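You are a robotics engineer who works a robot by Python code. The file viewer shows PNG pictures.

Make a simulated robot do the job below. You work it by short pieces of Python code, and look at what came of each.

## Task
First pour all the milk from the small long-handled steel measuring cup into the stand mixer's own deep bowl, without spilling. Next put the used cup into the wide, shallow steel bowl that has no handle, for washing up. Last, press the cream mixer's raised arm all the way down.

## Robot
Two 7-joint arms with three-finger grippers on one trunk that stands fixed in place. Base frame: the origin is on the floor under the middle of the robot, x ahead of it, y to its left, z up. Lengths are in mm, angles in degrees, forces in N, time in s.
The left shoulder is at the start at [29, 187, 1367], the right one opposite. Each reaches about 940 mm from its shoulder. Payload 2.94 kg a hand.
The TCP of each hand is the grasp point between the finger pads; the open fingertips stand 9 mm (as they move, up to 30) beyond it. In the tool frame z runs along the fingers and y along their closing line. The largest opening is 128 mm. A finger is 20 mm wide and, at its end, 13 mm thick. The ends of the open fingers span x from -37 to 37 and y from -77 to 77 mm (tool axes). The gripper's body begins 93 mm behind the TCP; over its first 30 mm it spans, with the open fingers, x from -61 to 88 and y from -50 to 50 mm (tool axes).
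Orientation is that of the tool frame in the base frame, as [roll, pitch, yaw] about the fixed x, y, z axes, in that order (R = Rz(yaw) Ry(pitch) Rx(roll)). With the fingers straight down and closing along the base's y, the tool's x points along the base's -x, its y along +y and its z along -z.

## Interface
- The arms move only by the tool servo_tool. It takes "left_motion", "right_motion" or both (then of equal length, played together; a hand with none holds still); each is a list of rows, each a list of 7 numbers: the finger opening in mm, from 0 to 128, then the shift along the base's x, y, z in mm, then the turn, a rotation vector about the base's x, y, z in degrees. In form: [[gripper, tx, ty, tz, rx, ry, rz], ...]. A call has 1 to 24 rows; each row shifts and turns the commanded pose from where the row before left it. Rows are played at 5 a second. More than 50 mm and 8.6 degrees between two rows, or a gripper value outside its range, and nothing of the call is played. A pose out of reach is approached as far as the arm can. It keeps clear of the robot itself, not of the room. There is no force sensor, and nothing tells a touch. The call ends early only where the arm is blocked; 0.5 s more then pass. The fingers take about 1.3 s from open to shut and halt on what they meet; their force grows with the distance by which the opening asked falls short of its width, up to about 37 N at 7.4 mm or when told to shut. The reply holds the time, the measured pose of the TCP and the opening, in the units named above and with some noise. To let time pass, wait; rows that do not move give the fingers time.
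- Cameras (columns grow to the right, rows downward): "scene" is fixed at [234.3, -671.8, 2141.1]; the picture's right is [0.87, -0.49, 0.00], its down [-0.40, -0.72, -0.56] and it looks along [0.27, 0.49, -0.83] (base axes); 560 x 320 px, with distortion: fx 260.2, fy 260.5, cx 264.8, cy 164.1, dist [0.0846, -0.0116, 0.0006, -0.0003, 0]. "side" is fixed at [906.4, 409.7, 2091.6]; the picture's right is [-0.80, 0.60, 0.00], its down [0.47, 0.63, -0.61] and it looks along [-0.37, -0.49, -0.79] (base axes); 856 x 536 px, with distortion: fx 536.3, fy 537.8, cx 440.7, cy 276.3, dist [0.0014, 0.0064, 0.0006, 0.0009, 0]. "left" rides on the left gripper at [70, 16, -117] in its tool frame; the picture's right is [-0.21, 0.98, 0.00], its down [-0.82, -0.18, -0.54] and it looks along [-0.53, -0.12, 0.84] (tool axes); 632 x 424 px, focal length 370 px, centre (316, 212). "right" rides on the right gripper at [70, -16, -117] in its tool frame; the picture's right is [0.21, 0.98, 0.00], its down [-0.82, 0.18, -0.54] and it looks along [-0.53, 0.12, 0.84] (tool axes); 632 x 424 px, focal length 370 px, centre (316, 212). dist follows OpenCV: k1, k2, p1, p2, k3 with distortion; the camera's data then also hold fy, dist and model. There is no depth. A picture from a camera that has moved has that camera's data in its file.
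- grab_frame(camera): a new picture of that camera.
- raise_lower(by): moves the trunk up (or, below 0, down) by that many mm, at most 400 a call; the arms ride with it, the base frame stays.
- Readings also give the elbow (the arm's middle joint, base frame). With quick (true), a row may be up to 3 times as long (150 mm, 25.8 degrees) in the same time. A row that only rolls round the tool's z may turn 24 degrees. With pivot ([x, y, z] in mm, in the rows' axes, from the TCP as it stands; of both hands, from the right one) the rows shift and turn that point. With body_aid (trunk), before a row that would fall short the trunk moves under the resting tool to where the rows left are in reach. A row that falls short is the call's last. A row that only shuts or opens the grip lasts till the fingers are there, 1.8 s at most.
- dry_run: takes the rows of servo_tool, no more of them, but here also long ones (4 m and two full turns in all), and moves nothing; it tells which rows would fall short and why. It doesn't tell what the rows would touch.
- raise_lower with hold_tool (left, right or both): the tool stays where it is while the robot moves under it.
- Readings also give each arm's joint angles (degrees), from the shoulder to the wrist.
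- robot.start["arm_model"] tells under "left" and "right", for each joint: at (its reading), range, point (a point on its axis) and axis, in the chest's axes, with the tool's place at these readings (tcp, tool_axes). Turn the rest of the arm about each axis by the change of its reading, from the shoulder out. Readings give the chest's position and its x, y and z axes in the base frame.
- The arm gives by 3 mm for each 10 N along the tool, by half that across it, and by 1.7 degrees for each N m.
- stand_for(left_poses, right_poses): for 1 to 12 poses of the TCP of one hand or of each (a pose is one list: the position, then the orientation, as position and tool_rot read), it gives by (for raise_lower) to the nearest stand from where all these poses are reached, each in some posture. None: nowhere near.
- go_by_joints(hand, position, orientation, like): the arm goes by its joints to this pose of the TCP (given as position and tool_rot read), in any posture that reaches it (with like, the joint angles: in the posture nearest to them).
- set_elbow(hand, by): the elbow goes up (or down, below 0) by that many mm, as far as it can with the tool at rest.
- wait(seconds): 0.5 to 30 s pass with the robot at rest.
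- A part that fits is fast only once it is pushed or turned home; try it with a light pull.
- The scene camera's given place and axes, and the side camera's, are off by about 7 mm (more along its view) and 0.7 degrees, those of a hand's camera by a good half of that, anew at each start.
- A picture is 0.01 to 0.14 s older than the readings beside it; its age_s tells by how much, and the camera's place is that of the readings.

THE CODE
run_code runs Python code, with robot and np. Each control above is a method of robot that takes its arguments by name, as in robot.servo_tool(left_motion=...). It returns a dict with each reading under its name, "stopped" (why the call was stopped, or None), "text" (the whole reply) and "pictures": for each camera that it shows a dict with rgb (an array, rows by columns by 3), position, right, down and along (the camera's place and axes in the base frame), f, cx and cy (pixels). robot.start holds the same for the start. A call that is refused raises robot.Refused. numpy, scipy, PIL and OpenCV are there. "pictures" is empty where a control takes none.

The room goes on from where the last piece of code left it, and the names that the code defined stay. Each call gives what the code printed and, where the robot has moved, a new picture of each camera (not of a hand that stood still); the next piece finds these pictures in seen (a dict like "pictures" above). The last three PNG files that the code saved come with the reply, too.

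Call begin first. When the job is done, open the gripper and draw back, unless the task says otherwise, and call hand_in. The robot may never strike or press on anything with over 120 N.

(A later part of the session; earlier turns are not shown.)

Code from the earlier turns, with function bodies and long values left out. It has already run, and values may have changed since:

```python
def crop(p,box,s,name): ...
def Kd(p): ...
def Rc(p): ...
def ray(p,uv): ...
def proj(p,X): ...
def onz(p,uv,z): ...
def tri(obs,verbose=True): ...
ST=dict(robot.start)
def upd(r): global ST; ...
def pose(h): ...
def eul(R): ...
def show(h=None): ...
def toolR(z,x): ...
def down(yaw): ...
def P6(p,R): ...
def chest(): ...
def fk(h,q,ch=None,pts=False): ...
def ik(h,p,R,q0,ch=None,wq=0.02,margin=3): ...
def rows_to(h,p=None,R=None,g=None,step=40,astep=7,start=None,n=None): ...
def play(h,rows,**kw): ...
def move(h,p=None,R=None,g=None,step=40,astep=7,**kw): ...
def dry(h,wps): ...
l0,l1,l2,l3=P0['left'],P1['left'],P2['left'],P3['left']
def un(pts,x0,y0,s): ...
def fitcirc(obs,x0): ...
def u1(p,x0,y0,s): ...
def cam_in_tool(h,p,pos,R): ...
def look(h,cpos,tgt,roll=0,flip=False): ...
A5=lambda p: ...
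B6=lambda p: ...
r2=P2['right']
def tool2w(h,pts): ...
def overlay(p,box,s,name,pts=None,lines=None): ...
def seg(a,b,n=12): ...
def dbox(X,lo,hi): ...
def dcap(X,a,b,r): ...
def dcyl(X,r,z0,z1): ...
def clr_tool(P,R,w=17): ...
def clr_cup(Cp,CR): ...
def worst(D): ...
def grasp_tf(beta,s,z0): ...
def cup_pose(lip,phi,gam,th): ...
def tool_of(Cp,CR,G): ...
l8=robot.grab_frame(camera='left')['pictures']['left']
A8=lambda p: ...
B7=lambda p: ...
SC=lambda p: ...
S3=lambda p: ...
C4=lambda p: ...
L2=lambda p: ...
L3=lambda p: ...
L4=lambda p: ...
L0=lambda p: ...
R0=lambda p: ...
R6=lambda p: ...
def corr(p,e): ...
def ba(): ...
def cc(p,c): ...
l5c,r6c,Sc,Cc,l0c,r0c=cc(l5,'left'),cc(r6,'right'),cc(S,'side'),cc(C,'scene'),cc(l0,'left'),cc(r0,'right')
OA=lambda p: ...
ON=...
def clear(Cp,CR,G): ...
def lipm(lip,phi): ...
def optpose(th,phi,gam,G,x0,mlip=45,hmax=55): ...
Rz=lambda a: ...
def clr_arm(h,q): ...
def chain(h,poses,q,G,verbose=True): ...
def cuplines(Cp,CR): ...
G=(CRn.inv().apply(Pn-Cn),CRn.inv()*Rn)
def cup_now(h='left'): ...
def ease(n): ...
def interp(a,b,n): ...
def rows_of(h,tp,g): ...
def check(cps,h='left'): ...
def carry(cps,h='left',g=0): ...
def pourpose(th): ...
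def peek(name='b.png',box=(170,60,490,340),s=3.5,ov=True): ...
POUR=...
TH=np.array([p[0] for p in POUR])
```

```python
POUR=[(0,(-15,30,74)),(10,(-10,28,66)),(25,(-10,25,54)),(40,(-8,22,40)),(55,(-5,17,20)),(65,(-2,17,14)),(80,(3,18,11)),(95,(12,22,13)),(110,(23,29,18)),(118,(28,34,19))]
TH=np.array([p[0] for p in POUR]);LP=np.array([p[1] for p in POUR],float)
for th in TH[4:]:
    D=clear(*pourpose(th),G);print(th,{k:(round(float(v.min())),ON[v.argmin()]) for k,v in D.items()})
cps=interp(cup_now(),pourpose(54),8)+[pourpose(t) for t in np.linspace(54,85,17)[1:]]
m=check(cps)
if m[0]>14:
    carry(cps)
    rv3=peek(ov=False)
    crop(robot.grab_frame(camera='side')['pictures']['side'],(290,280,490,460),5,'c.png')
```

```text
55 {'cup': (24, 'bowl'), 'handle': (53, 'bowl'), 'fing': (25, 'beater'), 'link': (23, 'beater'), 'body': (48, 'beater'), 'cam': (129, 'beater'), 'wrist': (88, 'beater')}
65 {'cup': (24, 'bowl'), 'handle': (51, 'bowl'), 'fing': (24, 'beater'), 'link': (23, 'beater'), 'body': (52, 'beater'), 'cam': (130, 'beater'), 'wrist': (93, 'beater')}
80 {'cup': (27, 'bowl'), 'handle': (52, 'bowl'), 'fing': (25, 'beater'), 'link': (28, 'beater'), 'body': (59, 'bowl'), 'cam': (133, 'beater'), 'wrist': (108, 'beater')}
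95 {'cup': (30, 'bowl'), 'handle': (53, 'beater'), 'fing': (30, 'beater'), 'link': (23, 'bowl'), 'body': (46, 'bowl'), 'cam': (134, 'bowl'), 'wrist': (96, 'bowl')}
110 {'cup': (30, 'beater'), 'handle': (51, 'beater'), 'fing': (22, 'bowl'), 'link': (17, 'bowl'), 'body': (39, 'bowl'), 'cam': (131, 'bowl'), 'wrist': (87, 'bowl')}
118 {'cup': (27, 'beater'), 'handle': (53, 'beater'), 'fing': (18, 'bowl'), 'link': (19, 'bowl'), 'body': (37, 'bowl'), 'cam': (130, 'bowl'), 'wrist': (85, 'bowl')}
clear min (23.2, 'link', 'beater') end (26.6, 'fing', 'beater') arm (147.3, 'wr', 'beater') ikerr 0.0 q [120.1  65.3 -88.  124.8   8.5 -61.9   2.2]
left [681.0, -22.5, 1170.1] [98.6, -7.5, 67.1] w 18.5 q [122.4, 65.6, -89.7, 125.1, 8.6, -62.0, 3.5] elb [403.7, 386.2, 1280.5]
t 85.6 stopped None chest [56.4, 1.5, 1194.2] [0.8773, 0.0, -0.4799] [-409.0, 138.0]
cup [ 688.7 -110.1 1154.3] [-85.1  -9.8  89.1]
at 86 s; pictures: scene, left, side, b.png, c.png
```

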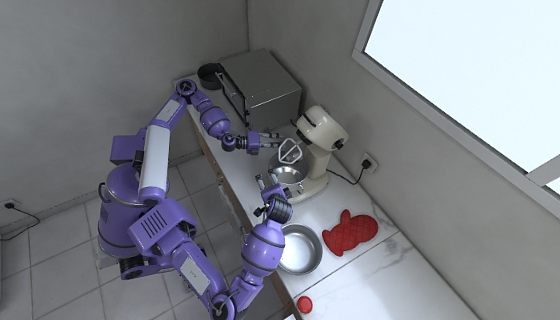

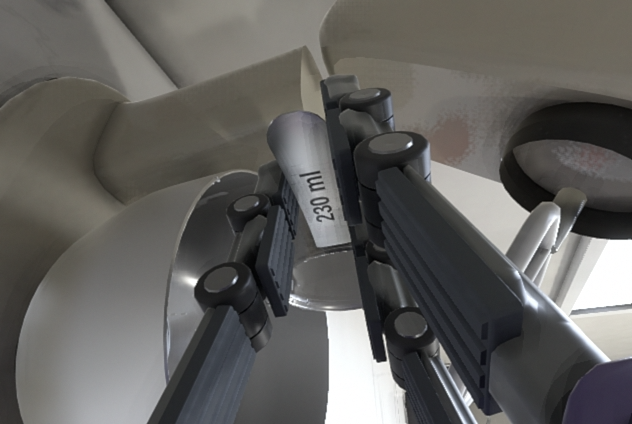

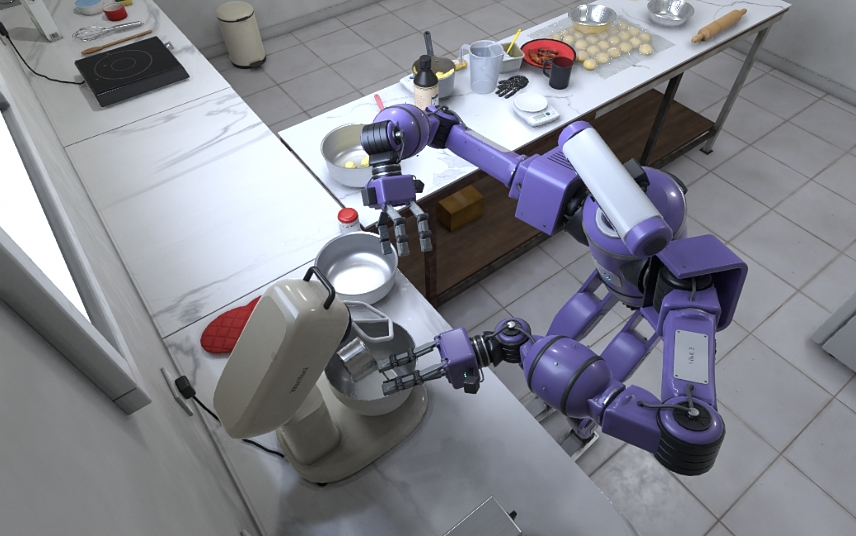

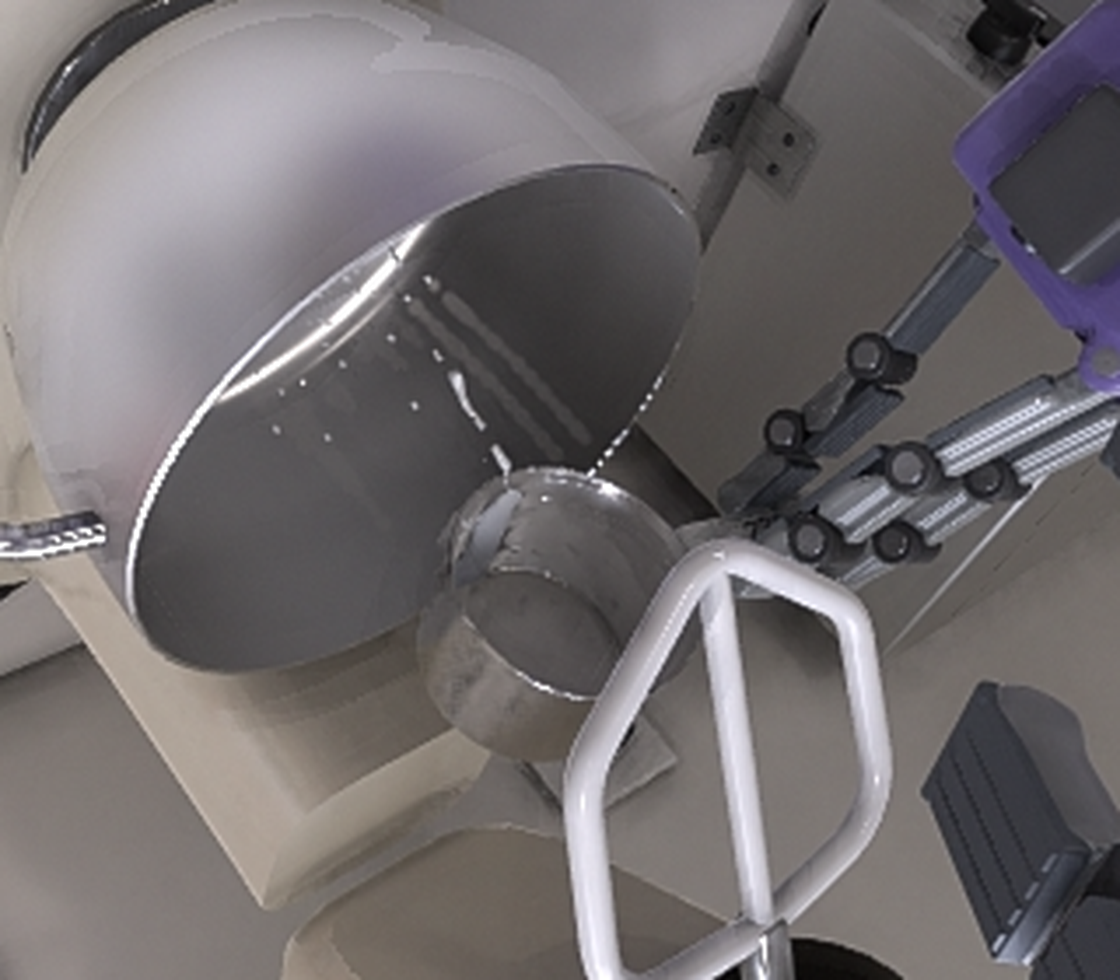

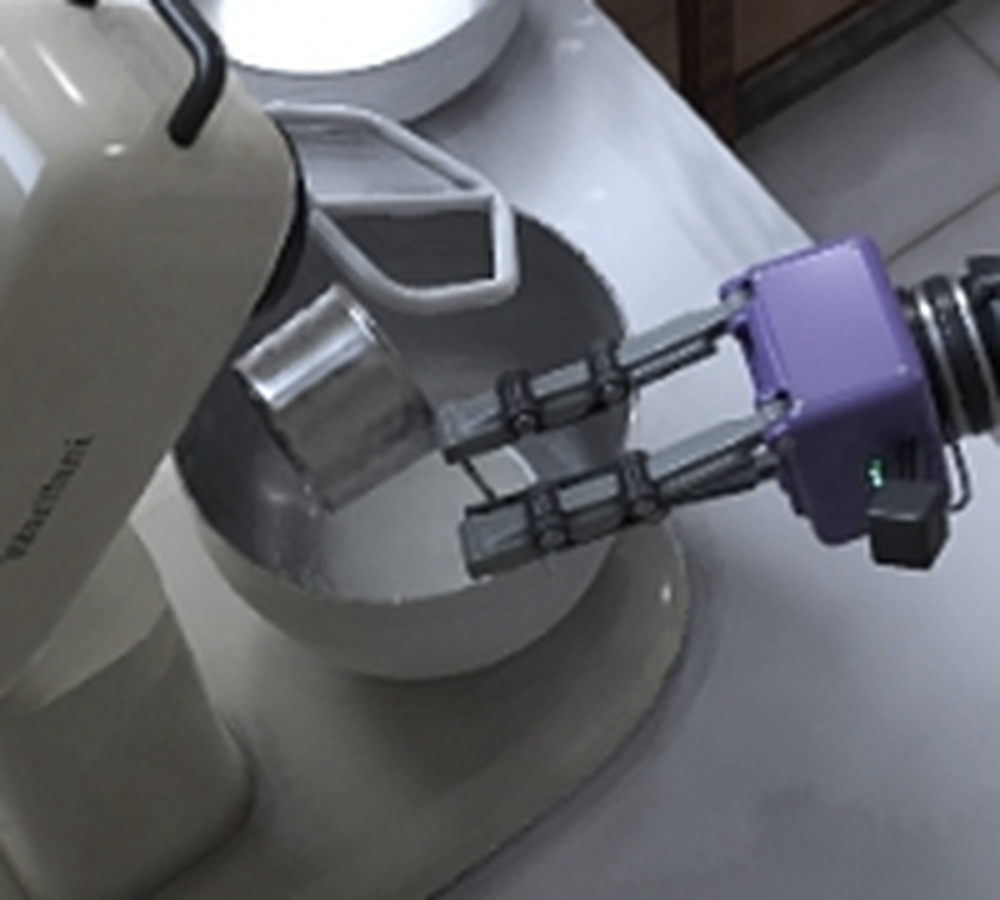

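```python
cps=[pourpose(t) for t in np.linspace(85,118,17)[1:]]
m=check(cps);dry('left',[tool_of(*c,G) for c in cps])
if m[0]>14:
    carry(cps)
    upd(robot.wait(seconds=5))
    rv4=peek(ov=False,box=(250,140,430,320),s=6)
    crop(robot.grab_frame(camera='side')['pictures']['side'],(290,280,490,460),5,'c.png')
```

```text
clear min (17.5, 'link', 'bowl') end (17.7, 'fing', 'bowl') arm (118.5, 'fore', 'oven') ikerr 0.0 q [108.5  61.3 -94.5 120.6 -41.5 -74.1  10.8]
every row is in reach
left [674.2, -7.3, 1164.4] [67.0, -18.7, 74.4] w 18.5 q [108.0, 61.8, -93.5, 120.9, -41.5, -73.5, 10.5] elb [410.8, 389.0, 1194.7]
t 92.2 stopped None chest [56.2, -0.2, 1192.2] [0.8758, 0.0, -0.4827] [-403.0, 144.0]
cup [ 689.1  -94.9 1155. ] [-118.2   -8.8   94.6]
at 97 s; pictures: scene, left, side, b.png, c.png
```

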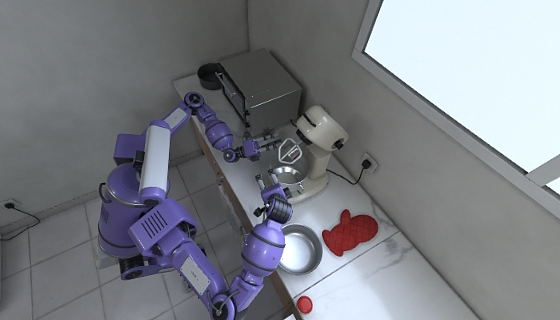

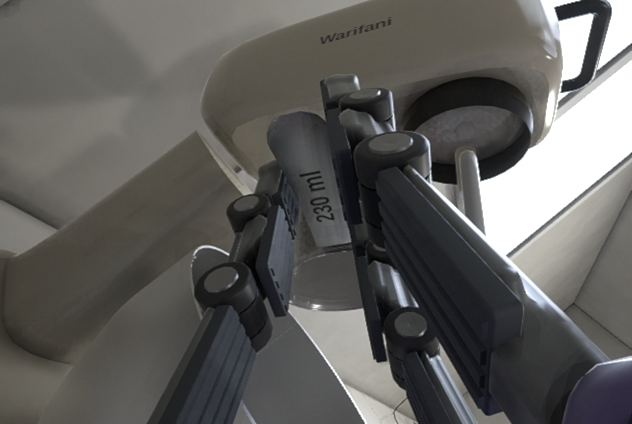

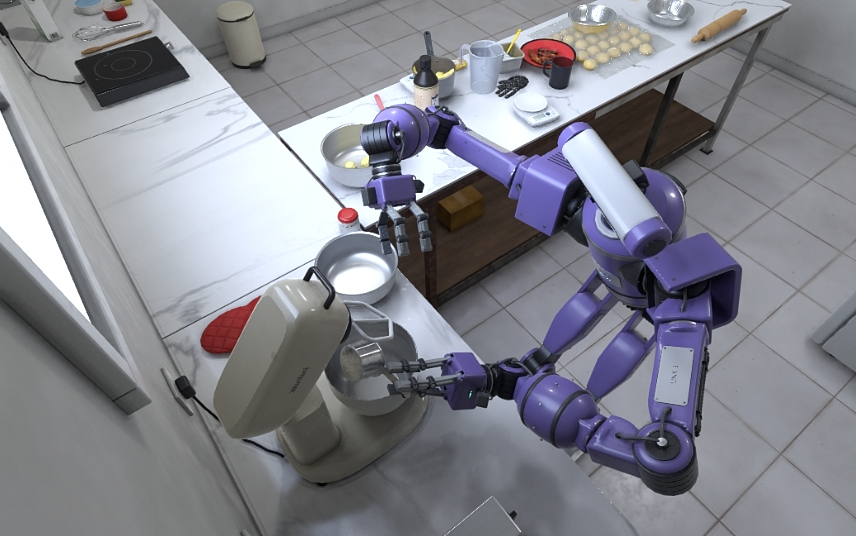

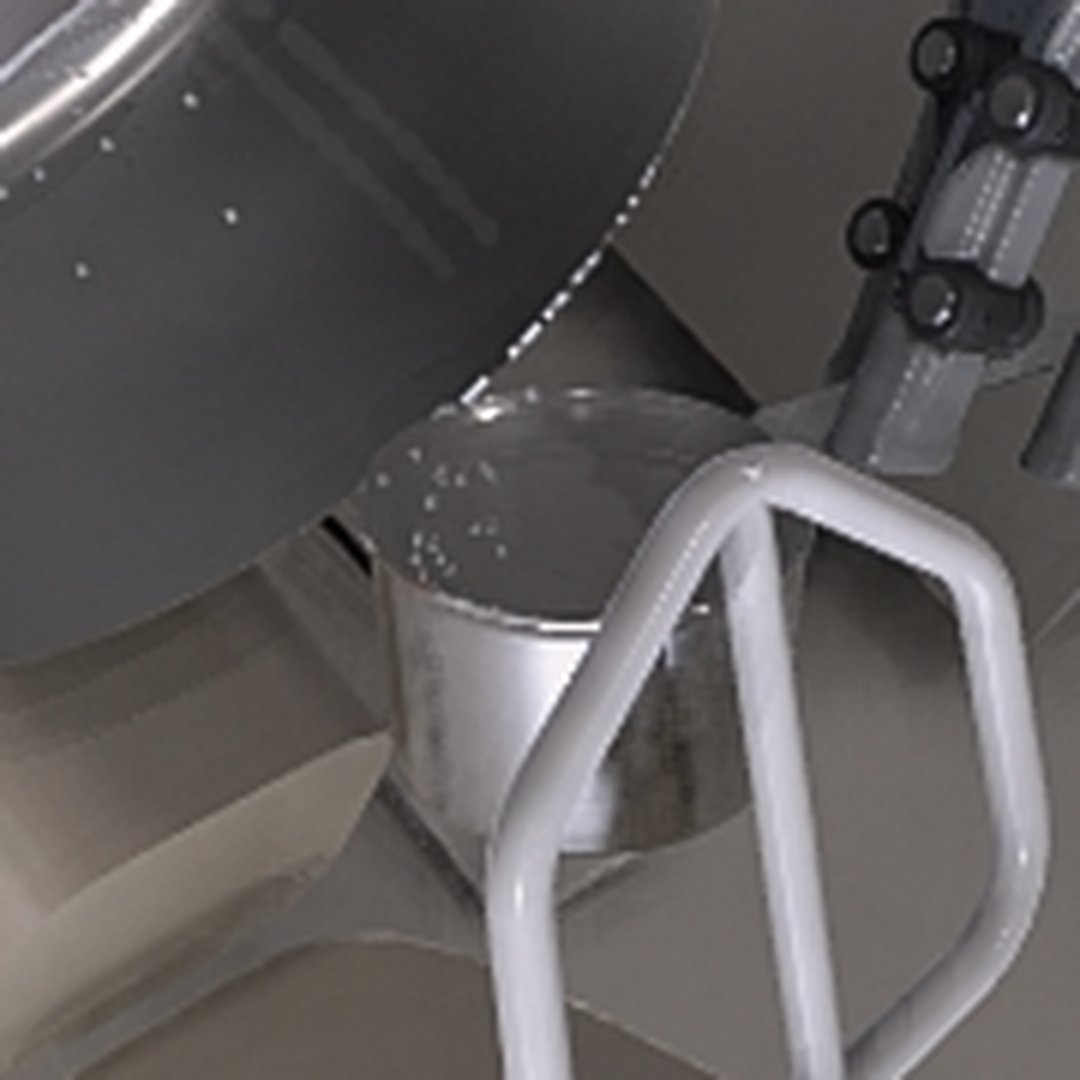

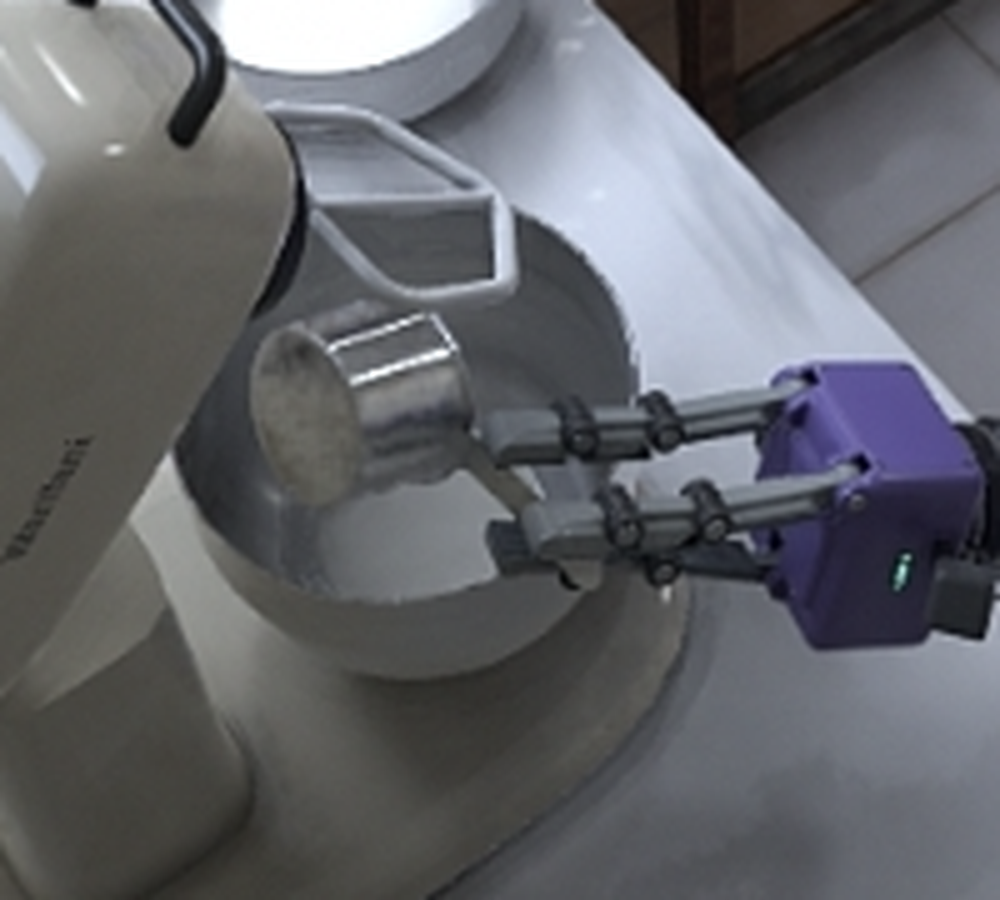

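```python
upd(robot.wait(seconds=5))
peek('a.png',ov=False,box=(250,140,430,320),s=5)
cps=[pourpose(t) for t in np.linspace(118,60,21)[1:]]
print(check(cps));carry(cps)
peek('b.png',ov=False,box=(250,140,430,320),s=5)
cps=[pourpose(t) for t in np.linspace(60,0,21)[1:]]
m=check(cps)
if m[0]>14: carry(cps)
upd(robot.wait(seconds=2))
```

```text
clear min (17.5, 'link', 'bowl') end (23.2, 'link', 'beater') arm (122.1, 'fore', 'oven') ikerr 0.0 q [133.9  65.8 -90.1 113.4  53.8 -50.8 -14.4]
(17.5, 122.1)
left [695.0, -26.7, 1171.3] [121.5, 2.0, 66.2] w 18.5 q [131.9, 65.0, -89.5, 113.5, 51.8, -51.3, -13.5] elb [394.8, 372.1, 1330.1]
t 106.6 stopped None chest [54.8, -0.1, 1200.1] [0.8809, 0.0, -0.4733] [-403.0, 144.0]
cup [ 695.5 -114.1 1153. ] [-60.   -9.   85.2]
clear min (20.0, 'body', 'head') end (21.1, 'body', 'head') arm (84.6, 'wr', 'head') ikerr 0.0 q [132.6  41.  -80.8  44.6 122.8 -93.7 -63.6]
left [718.6, -14.1, 1184.9] [-179.6, 22.2, 79.8] w 18.5 q [133.5, 41.1, -82.4, 44.5, 124.5, -93.3, -63.8] elb [444.0, 231.5, 1325.5]
t 111.2 stopped None chest [55.2, -0.5, 1196.8] [0.879, 0.0, -0.4769] [-408.0, 139.0]
cup [ 703.2 -101.7 1176.4] [ 0.1  0.3 80. ]
at 113 s; pictures: scene, left, side, a.png, b.png
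```

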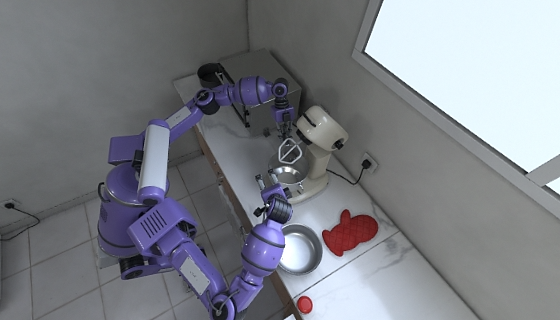

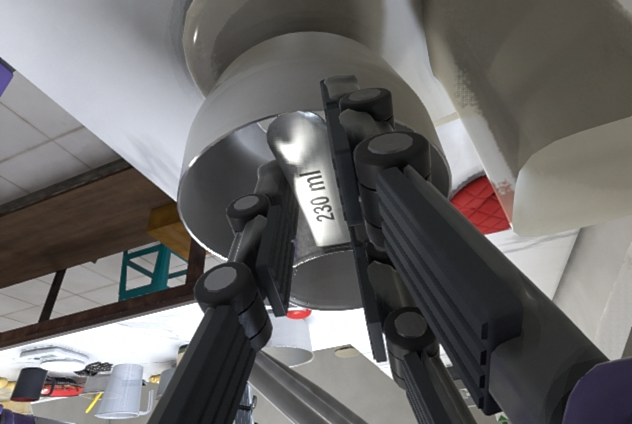

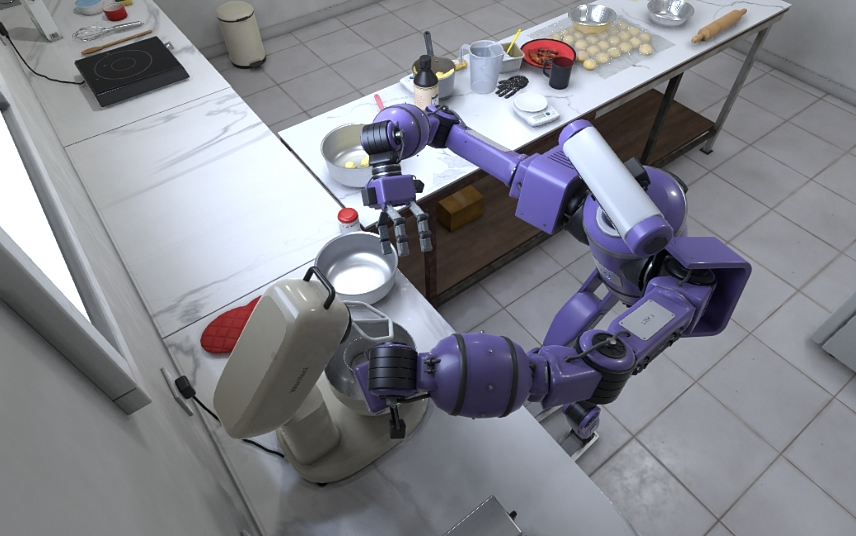

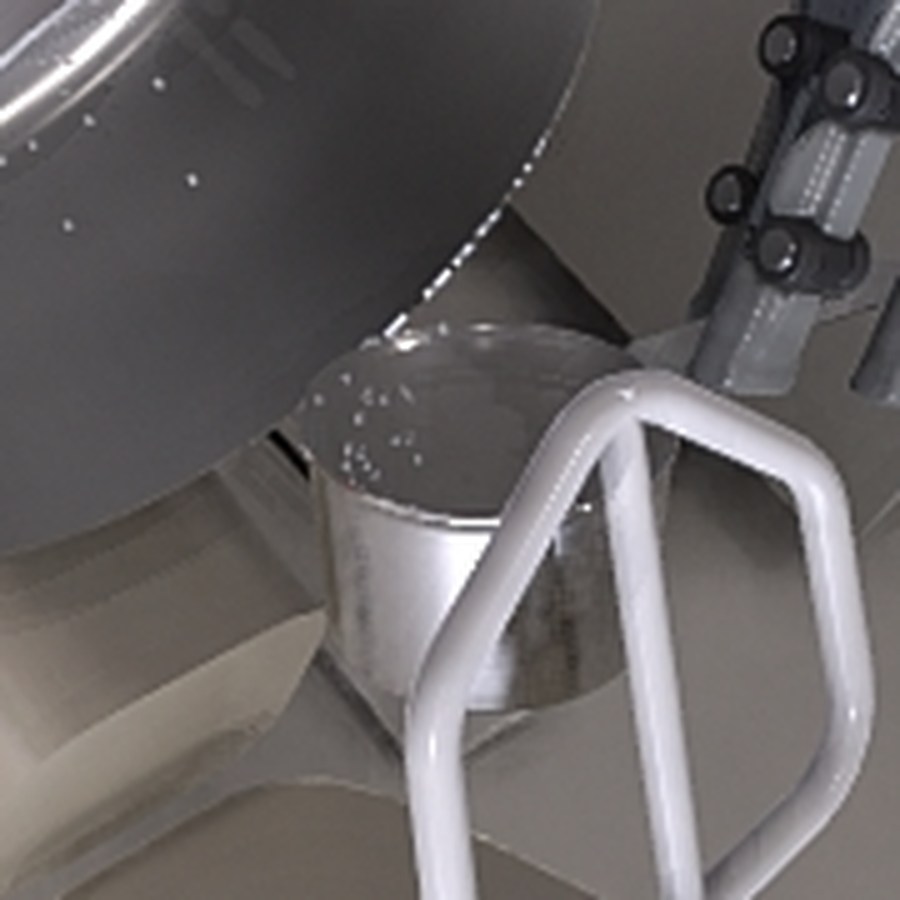

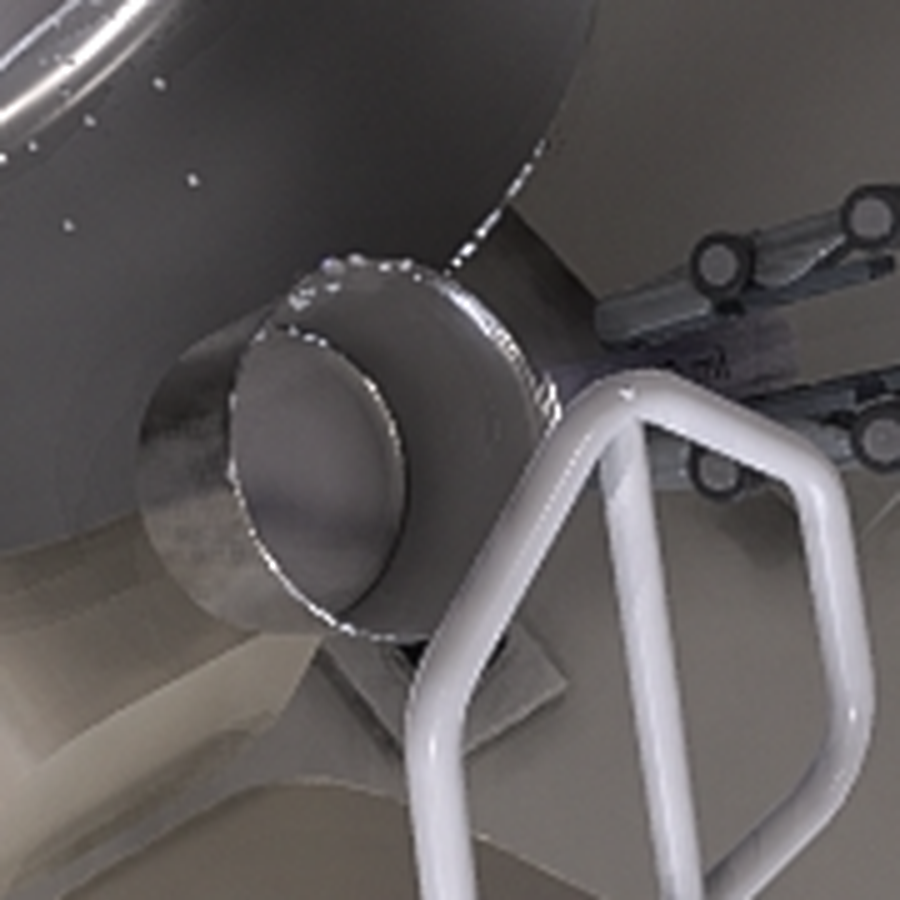

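```python
cps=interp(cup_now(),(np.array([695,15,1180.]),Rz(84)),12);m=check(cps)
if m[0]>14: carry(cps)
cps=interp(cup_now(),(np.array([600,70,1130.]),Rz(120)),14);m=check(cps)
if m[0]>14: carry(cps)
r2c=cc(r2,'right');WB=np.array([528.6,-451.7,998.8])
circ=lambda c,r,z:np.c_[c[0]+r*np.cos(np.linspace(0,6.284,60)),c[1]+r*np.sin(np.linspace(0,6.284,60)),np.full(60,z)]
overlay(r2c,(130,35,360,250),4.5,'a.png',lines=[circ(WB,109,999),circ(WB,80,914),circ(WB,98,935)])
overlay(l5c,(10,25,200,160),5,'b.png',lines=[circ(WB,109,999),circ(WB,80,912),circ(WB,98,935)])
```

```text
clear min (21.7, 'cup', 'bowl') end (25.6, 'cup', 'bowl') arm (86.9, 'wr', 'head') ikerr 0.0 q [131.7  57.3 -82.5  57.5 124.4 -93.5 -63.3]
left [704.0, 104.1, 1189.0] [-179.6, 22.2, 83.6] w 18.5 q [130.8, 57.3, -82.0, 57.5, 124.2, -93.4, -63.5] elb [417.9, 330.6, 1327.3]
t 115.9 stopped None chest [54.4, -0.3, 1199.9] [0.8809, 0.0, -0.4733] [-408.0, 139.0]
cup [ 694.5   15.7 1180.5] [ 0.1  0.3 83.8]
clear min (23.6, 'cup', 'bowl') end (77.2, 'cup', 'bowl') arm (144.4, 'bulb', 'oven') ikerr 0.0 q [132.3  88.2 -86.1 113.4 114.3 -70.8  -7.3]
left [556.8, 146.9, 1138.4] [-179.6, 21.4, 119.7] w 18.5 q [132.5, 87.9, -86.5, 113.2, 114.2, -71.1, -7.2] elb [291.1, 475.3, 1334.8]
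t 119.1 stopped None chest [54.6, -0.4, 1200.2] [0.8813, -0.0001, -0.4725] [-408.0, 139.0]
cup [ 601.1   70.  1128.6] [  0.1  -0.5 119.9]
at 119 s; pictures: scene, left, side, a.png, b.png
```

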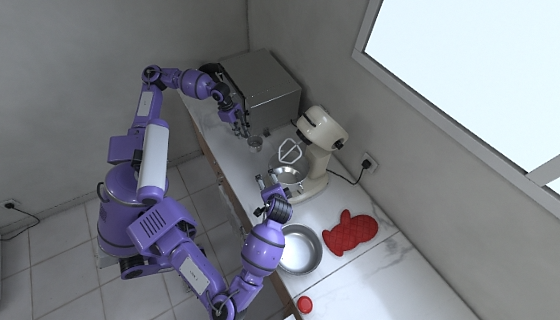

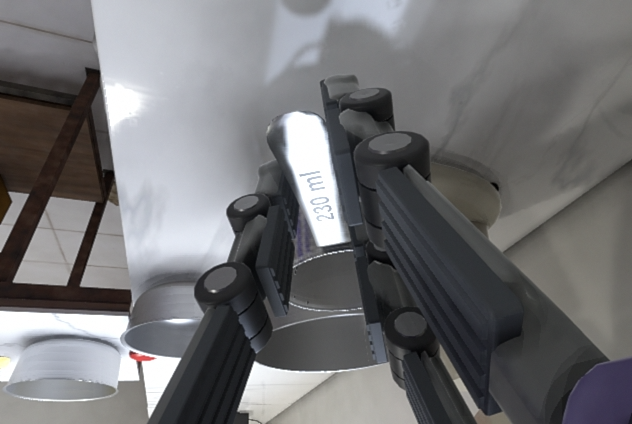

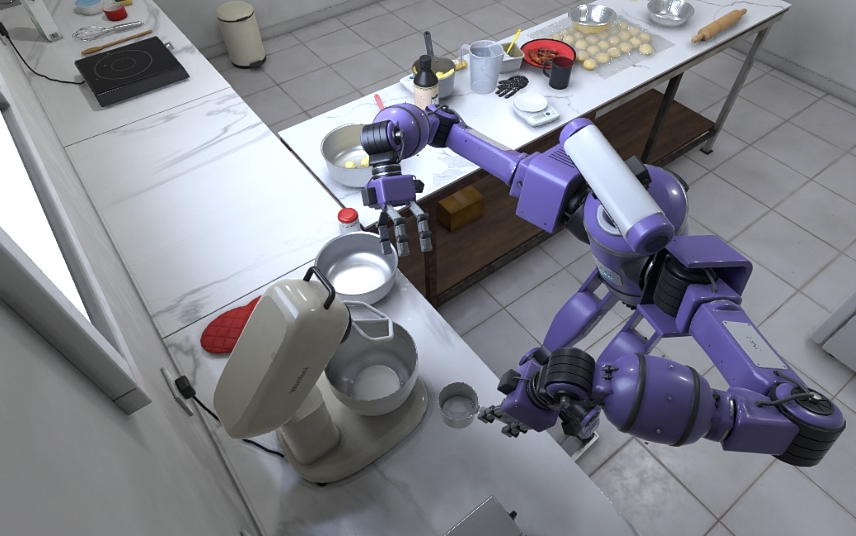

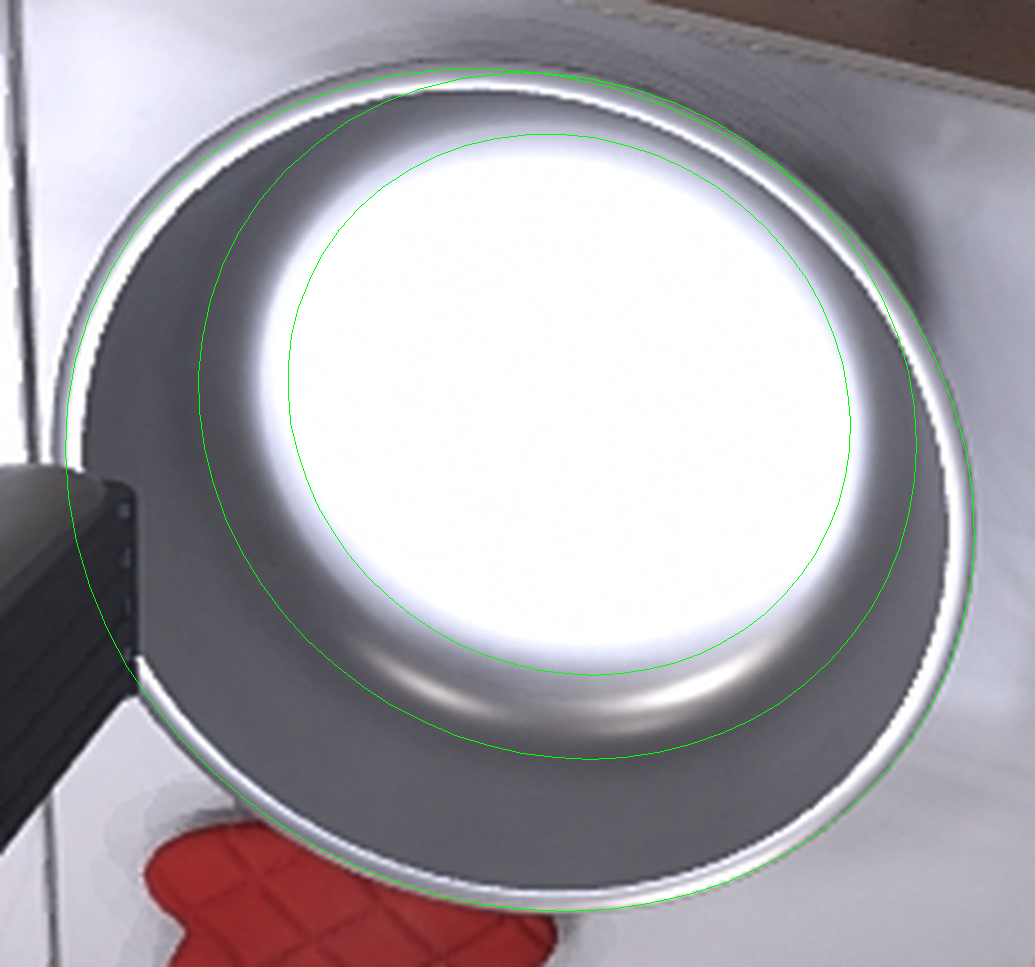

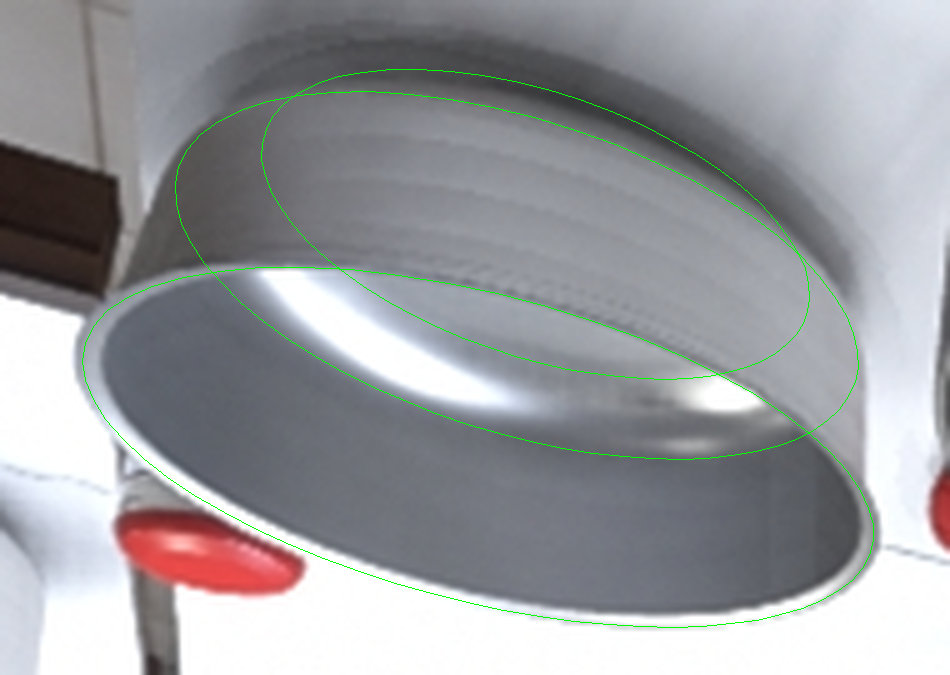

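```python
print('edge',onz(r2c,(420,70),912),onz(r2c,(630,121),912),onz(cc(l0,'left'),(300,69),912),onz(cc(l8,'left'),(368,60),912))
print('base front',onz(l0c,L0((310,132)),925),onz(l0c,L0((400,170)),925),onz(r0c,R0((330,97)),925))
cps=interp(cup_now(),(np.array([500,0,1030.]),Rz(110)),14);m=check(cps)
if m[0]>14: carry(cps)
cps=interp(cup_now(),(np.array([490,-40,975.]),Rz(105)),10);m=check(cps)
if m[0]>14: carry(cps)
```

```text
edge [ 415.1 -270.6  912. ] [417.5  17.7 912. ] [415.3  -6.3 912. ] [419.3 -46.7 912. ]
base front [579.1 -83.8 925. ] [623.5 -25.3 925. ] [ 572.2 -156.6  925. ]
clear min (48.5, 'cup', 'base') end (48.5, 'cup', 'base') arm (182.9, 'wr', 'oven') ikerr 0.0 q [126.1  85.7 -90.1 132.2 102.5 -57.5   1.4]
left [468.3, 83.5, 1040.1] [-179.6, 21.8, 110.0] w 18.5 q [128.6, 85.8, -92.5, 132.4, 102.9, -56.9, 1.7] elb [306.0, 471.6, 1320.3]
t 122.3 stopped None chest [54.7, -0.7, 1198.9] [0.8802, 0.0, -0.4745] [-408.0, 139.0]
cup [ 499.     0.1 1030.9] [  0.1  -0.1 110.2]
clear min (41.0, 'cup', 'base') end (45.1, 'cup', 'base') arm (177.4, 'bulb', 'oven') ikerr 0.0 q [123.7  77.4 -95.3 131.2  94.5 -51.3   3.6]
left [467.2, 46.2, 983.2] [179.8, 22.1, 104.2] w 18.5 q [122.5, 77.5, -94.2, 131.5, 93.5, -51.5, 3.7] elb [352.0, 445.0, 1293.7]
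t 124.7 stopped None chest [54.6, -0.6, 1198.9] [0.8803, 0.0, -0.4745] [-408.0, 139.0]
cup [489.8 -39.8 974.5] [ -0.5   0.2 104.7]
at 125 s; pictures: scene, left, side
```

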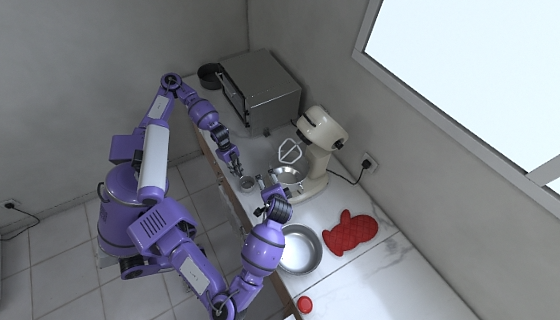

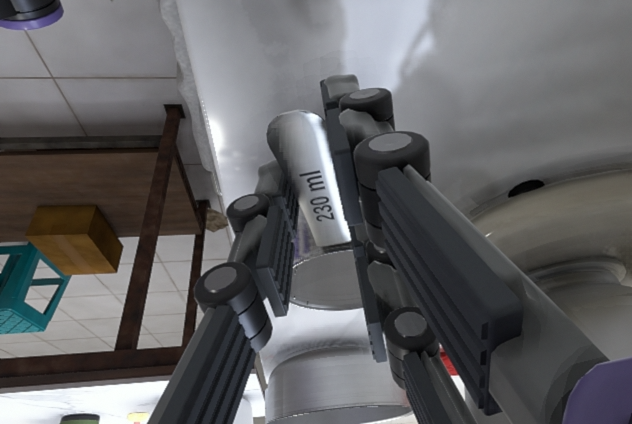

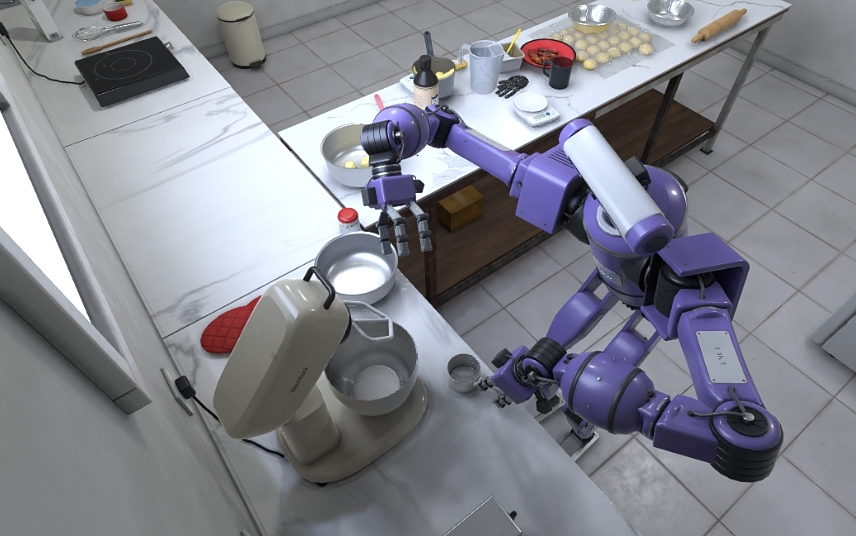

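```python
G0=grasp_tf(0,84,12)
print(ik('right',*tool_of(np.array([490,-40,963.6]),Rz(105),G0),[120,50,-90,110,-60,80,0]))
print(ik('right',*tool_of(np.array([490,-40,963.6]),Rz(105),G0),ST['right_joint angles']))
carry(interp(cup_now(),(np.array([490,-40,963.3]),Rz(105)),6))
Cset=cup_now()
for g in(14,19,24,45): play('left',[[g,0,0,0,0,0,0]])
show('left')
P,R=pose('left');move('left',P+[0,10,70],R,step=15)
lf=cc(robot.grab_frame(camera='left')['pictures']['left'],'left')
overlay(lf,(180,0,480,300),3,'b.png',lines=cuplines(*Cset))
```

```text
(array([126.1,  48.5, -89.6, 114.5, -81.4,  76.2, -13.5]), np.float64(0.0009243542408025117), np.float64(0.0005525670823299465))
(array([  93.5,   36.4,  -49.5,  113.9, -100.9,  112. ,  -14.2]), np.float64(0.012342426732802815), np.float64(0.00542432750515671))
left [467.8, 45.8, 972.8] [-179.7, 22.2, 105.1] w 18.5 q [121.7, 76.7, -95.6, 131.2, 91.9, -50.2, 4.7] elb [351.8, 441.4, 1293.7]
t 126.1 stopped None chest [53.8, 0.8, 1200.9] [0.8819, 0.0, -0.4715] [-408.0, 139.0]
cup [491.4 -39.9 964.3] [  0.    0.3 105.4]
left [467.5, 46.2, 972.8] [-179.3, 21.8, 105.2] w 44.7 q [121.6, 76.6, -95.6, 130.8, 92.7, -50.5, 4.3] elb [355.1, 442.0, 1294.3]
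t 129.6 stopped None chest [53.8, 0.9, 1200.8] [0.8818, 0.0, -0.4716] [-408.0, 139.0]
left [467.4, 57.0, 1042.2] [-179.4, 21.9, 105.2] w 44.7 q [126.9, 80.9, -91.2, 130.5, 103.3, -56.4, -0.6] elb [328.4, 455.4, 1322.5]
t 131.0 stopped None chest [53.0, -0.7, 1206.1] [0.8849, 0.0, -0.4657] [-418.0, 130.0]
at 131 s; pictures: scene, left, side, b.png
```

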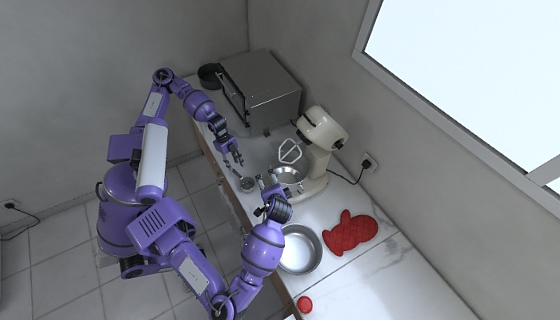

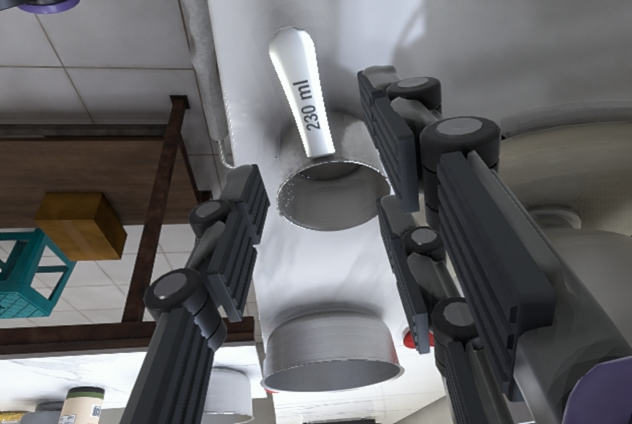

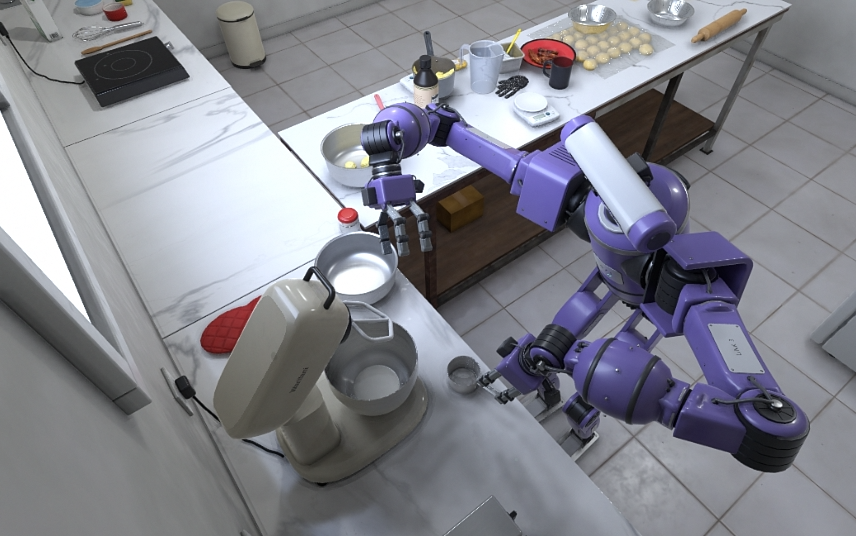

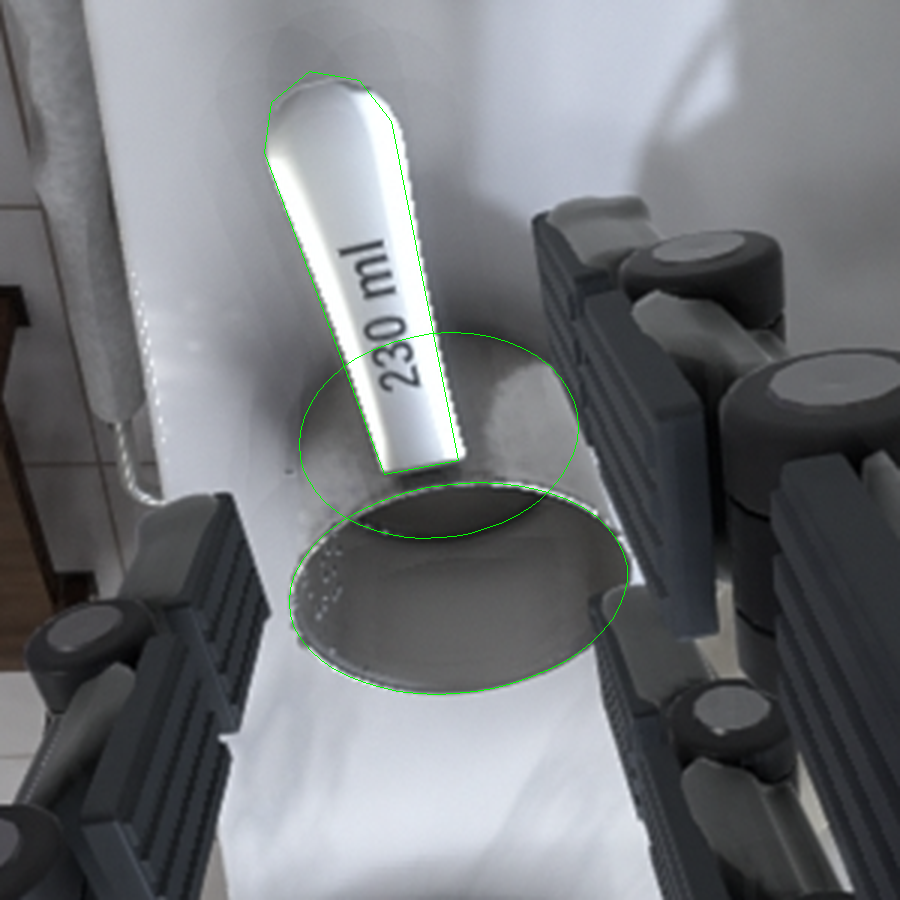

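```python
P,R=pose('left')
dry('left',[(np.array([470,150,1170.]),R),(np.array([490,290,1250.]),Rz(15)*R)])
move('left',(470,150,1170),R);move('left',(490,290,1250),Rz(15)*R,g=128)
Cs=np.array([491.5,-40.5,963.6]);CRs=Rz(105.4)
Pr,Rr=tool_of(Cs,CRs,G0)
W=[(np.array([450,-200,1180.]),down(150)),(Pr+[0,-40,130],Rr),(Pr+[0,0,60],Rr),(Pr,Rr),(Pr+[0,0,120],Rr),(np.array([470,-250,1100.]),down(120)),(np.array([505,-412,1100.]),down(120)),(np.array([505,-412,978.]),down(120))]
dry('right',W)
```

```text
every row is in reach
left [470.1, 149.4, 1169.3] [-179.5, 22.1, 105.1] w 44.7 q [132.4, 95.6, -81.5, 123.2, 122.6, -74.6, -18.3] elb [244.8, 499.4, 1345.5]
t 132.3 stopped None chest [52.1, 0.5, 1211.7] [0.8882, 0.0001, -0.4595] [-418.0, 130.0]
left [490.8, 289.3, 1249.9] [-179.3, 21.8, 120.1] w 127.7 q [133.3, 105.9, -75.6, 107.9, 124.5, -91.4, -22.1] elb [181.0, 524.8, 1339.0]
t 133.8 stopped None chest [52.0, 0.4, 1211.7] [0.8882, 0.0001, -0.4594] [-418.0, 130.0]
every row is in reach
at 134 s; pictures: scene, left, side
```

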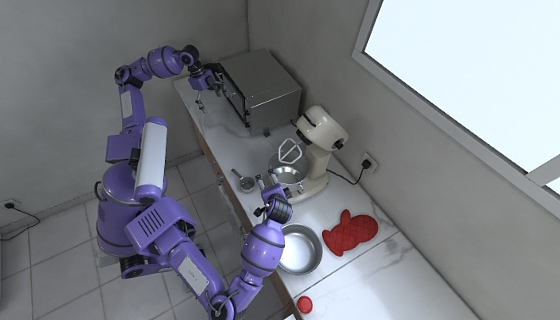

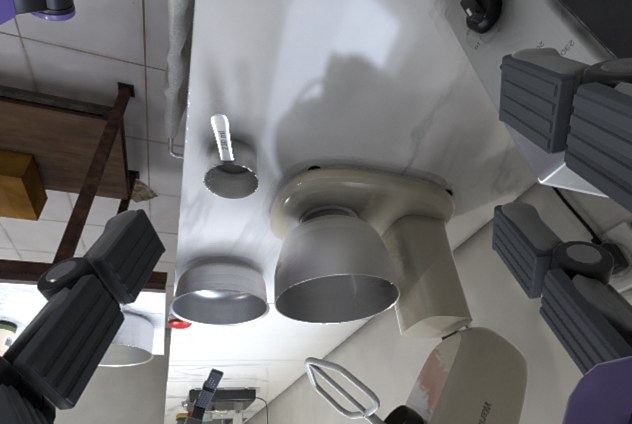

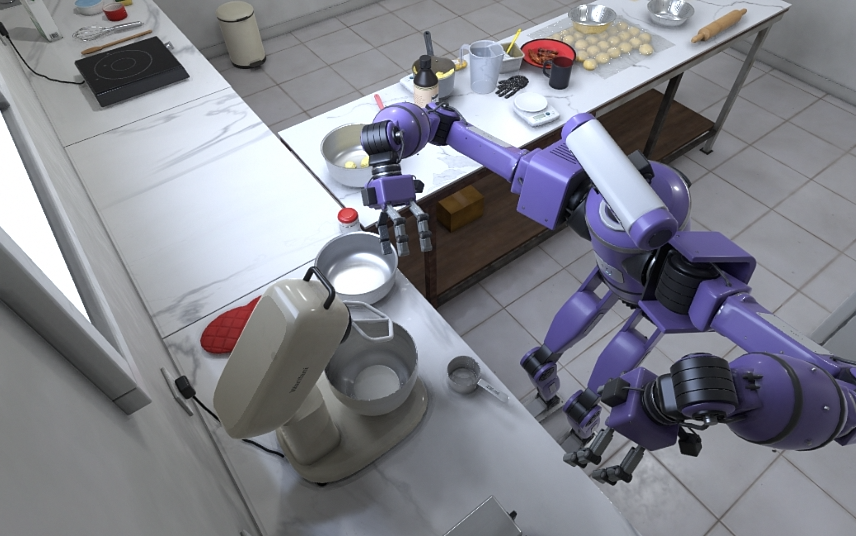

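```python
def armrep(h):
    P,R=pose(h);print('arm clr',worst(clr_arm(h,ST[h+'_joint angles'])),'tool',worst(clr_tool(P,R,ST[h+'_width'])))
move('right',*W[0],g=50);armrep('right')
move('right',*W[1]);armrep('right')
move('right',*W[2],step=25);armrep('right')
rg=cc(robot.grab_frame(camera='right')['pictures']['right'],'right')
overlay(rg,(160,40,480,380),3,'b.png',lines=cuplines(Cs,CRs))
```

```text
right [450.1, -199.2, 1180.4] [-179.9, 0.1, 149.9] w 50.5 q [14.6, 144.1, 27.0, 113.9, -41.0, 75.2, -108.8] elb [186.4, -401.5, 1481.5]
t 135.9 stopped None chest [53.2, 0.8, 1209.8] [0.8876, 0.0, -0.4607] [-418.0, 130.0]
arm clr (212.9, 'wr', 'head') tool (96.5, 'fing', 'bowl')
right [460.8, -78.3, 1133.8] [179.5, -0.1, 122.2] w 50.5 q [-34.5, 146.5, 85.1, 111.3, -61.3, 84.7, -52.2] elb [317.7, -386.3, 1386.6]
t 137.4 stopped None chest [53.4, 0.3, 1209.3] [0.887, -0.0001, -0.4618] [-418.0, 130.0]
arm clr (181.3, 'wr', 'beater') tool (68.6, 'fing', 'bowl')
right [462.3, -78.1, 1133.1] [179.6, -0.2, 121.7] w 50.5 q [-37.9, 146.6, 88.5, 111.3, -63.0, 85.9, -50.9] elb [325.5, -385.6, 1377.2]
t 138.0 stopped None chest [52.7, -0.1, 1210.4] [0.8879, 0.0, -0.46] [-418.0, 130.0]
arm clr (179.5, 'wr', 'beater') tool (67.1, 'fing', 'bowl')
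at 138 s; pictures: scene, right, side, b.png
```

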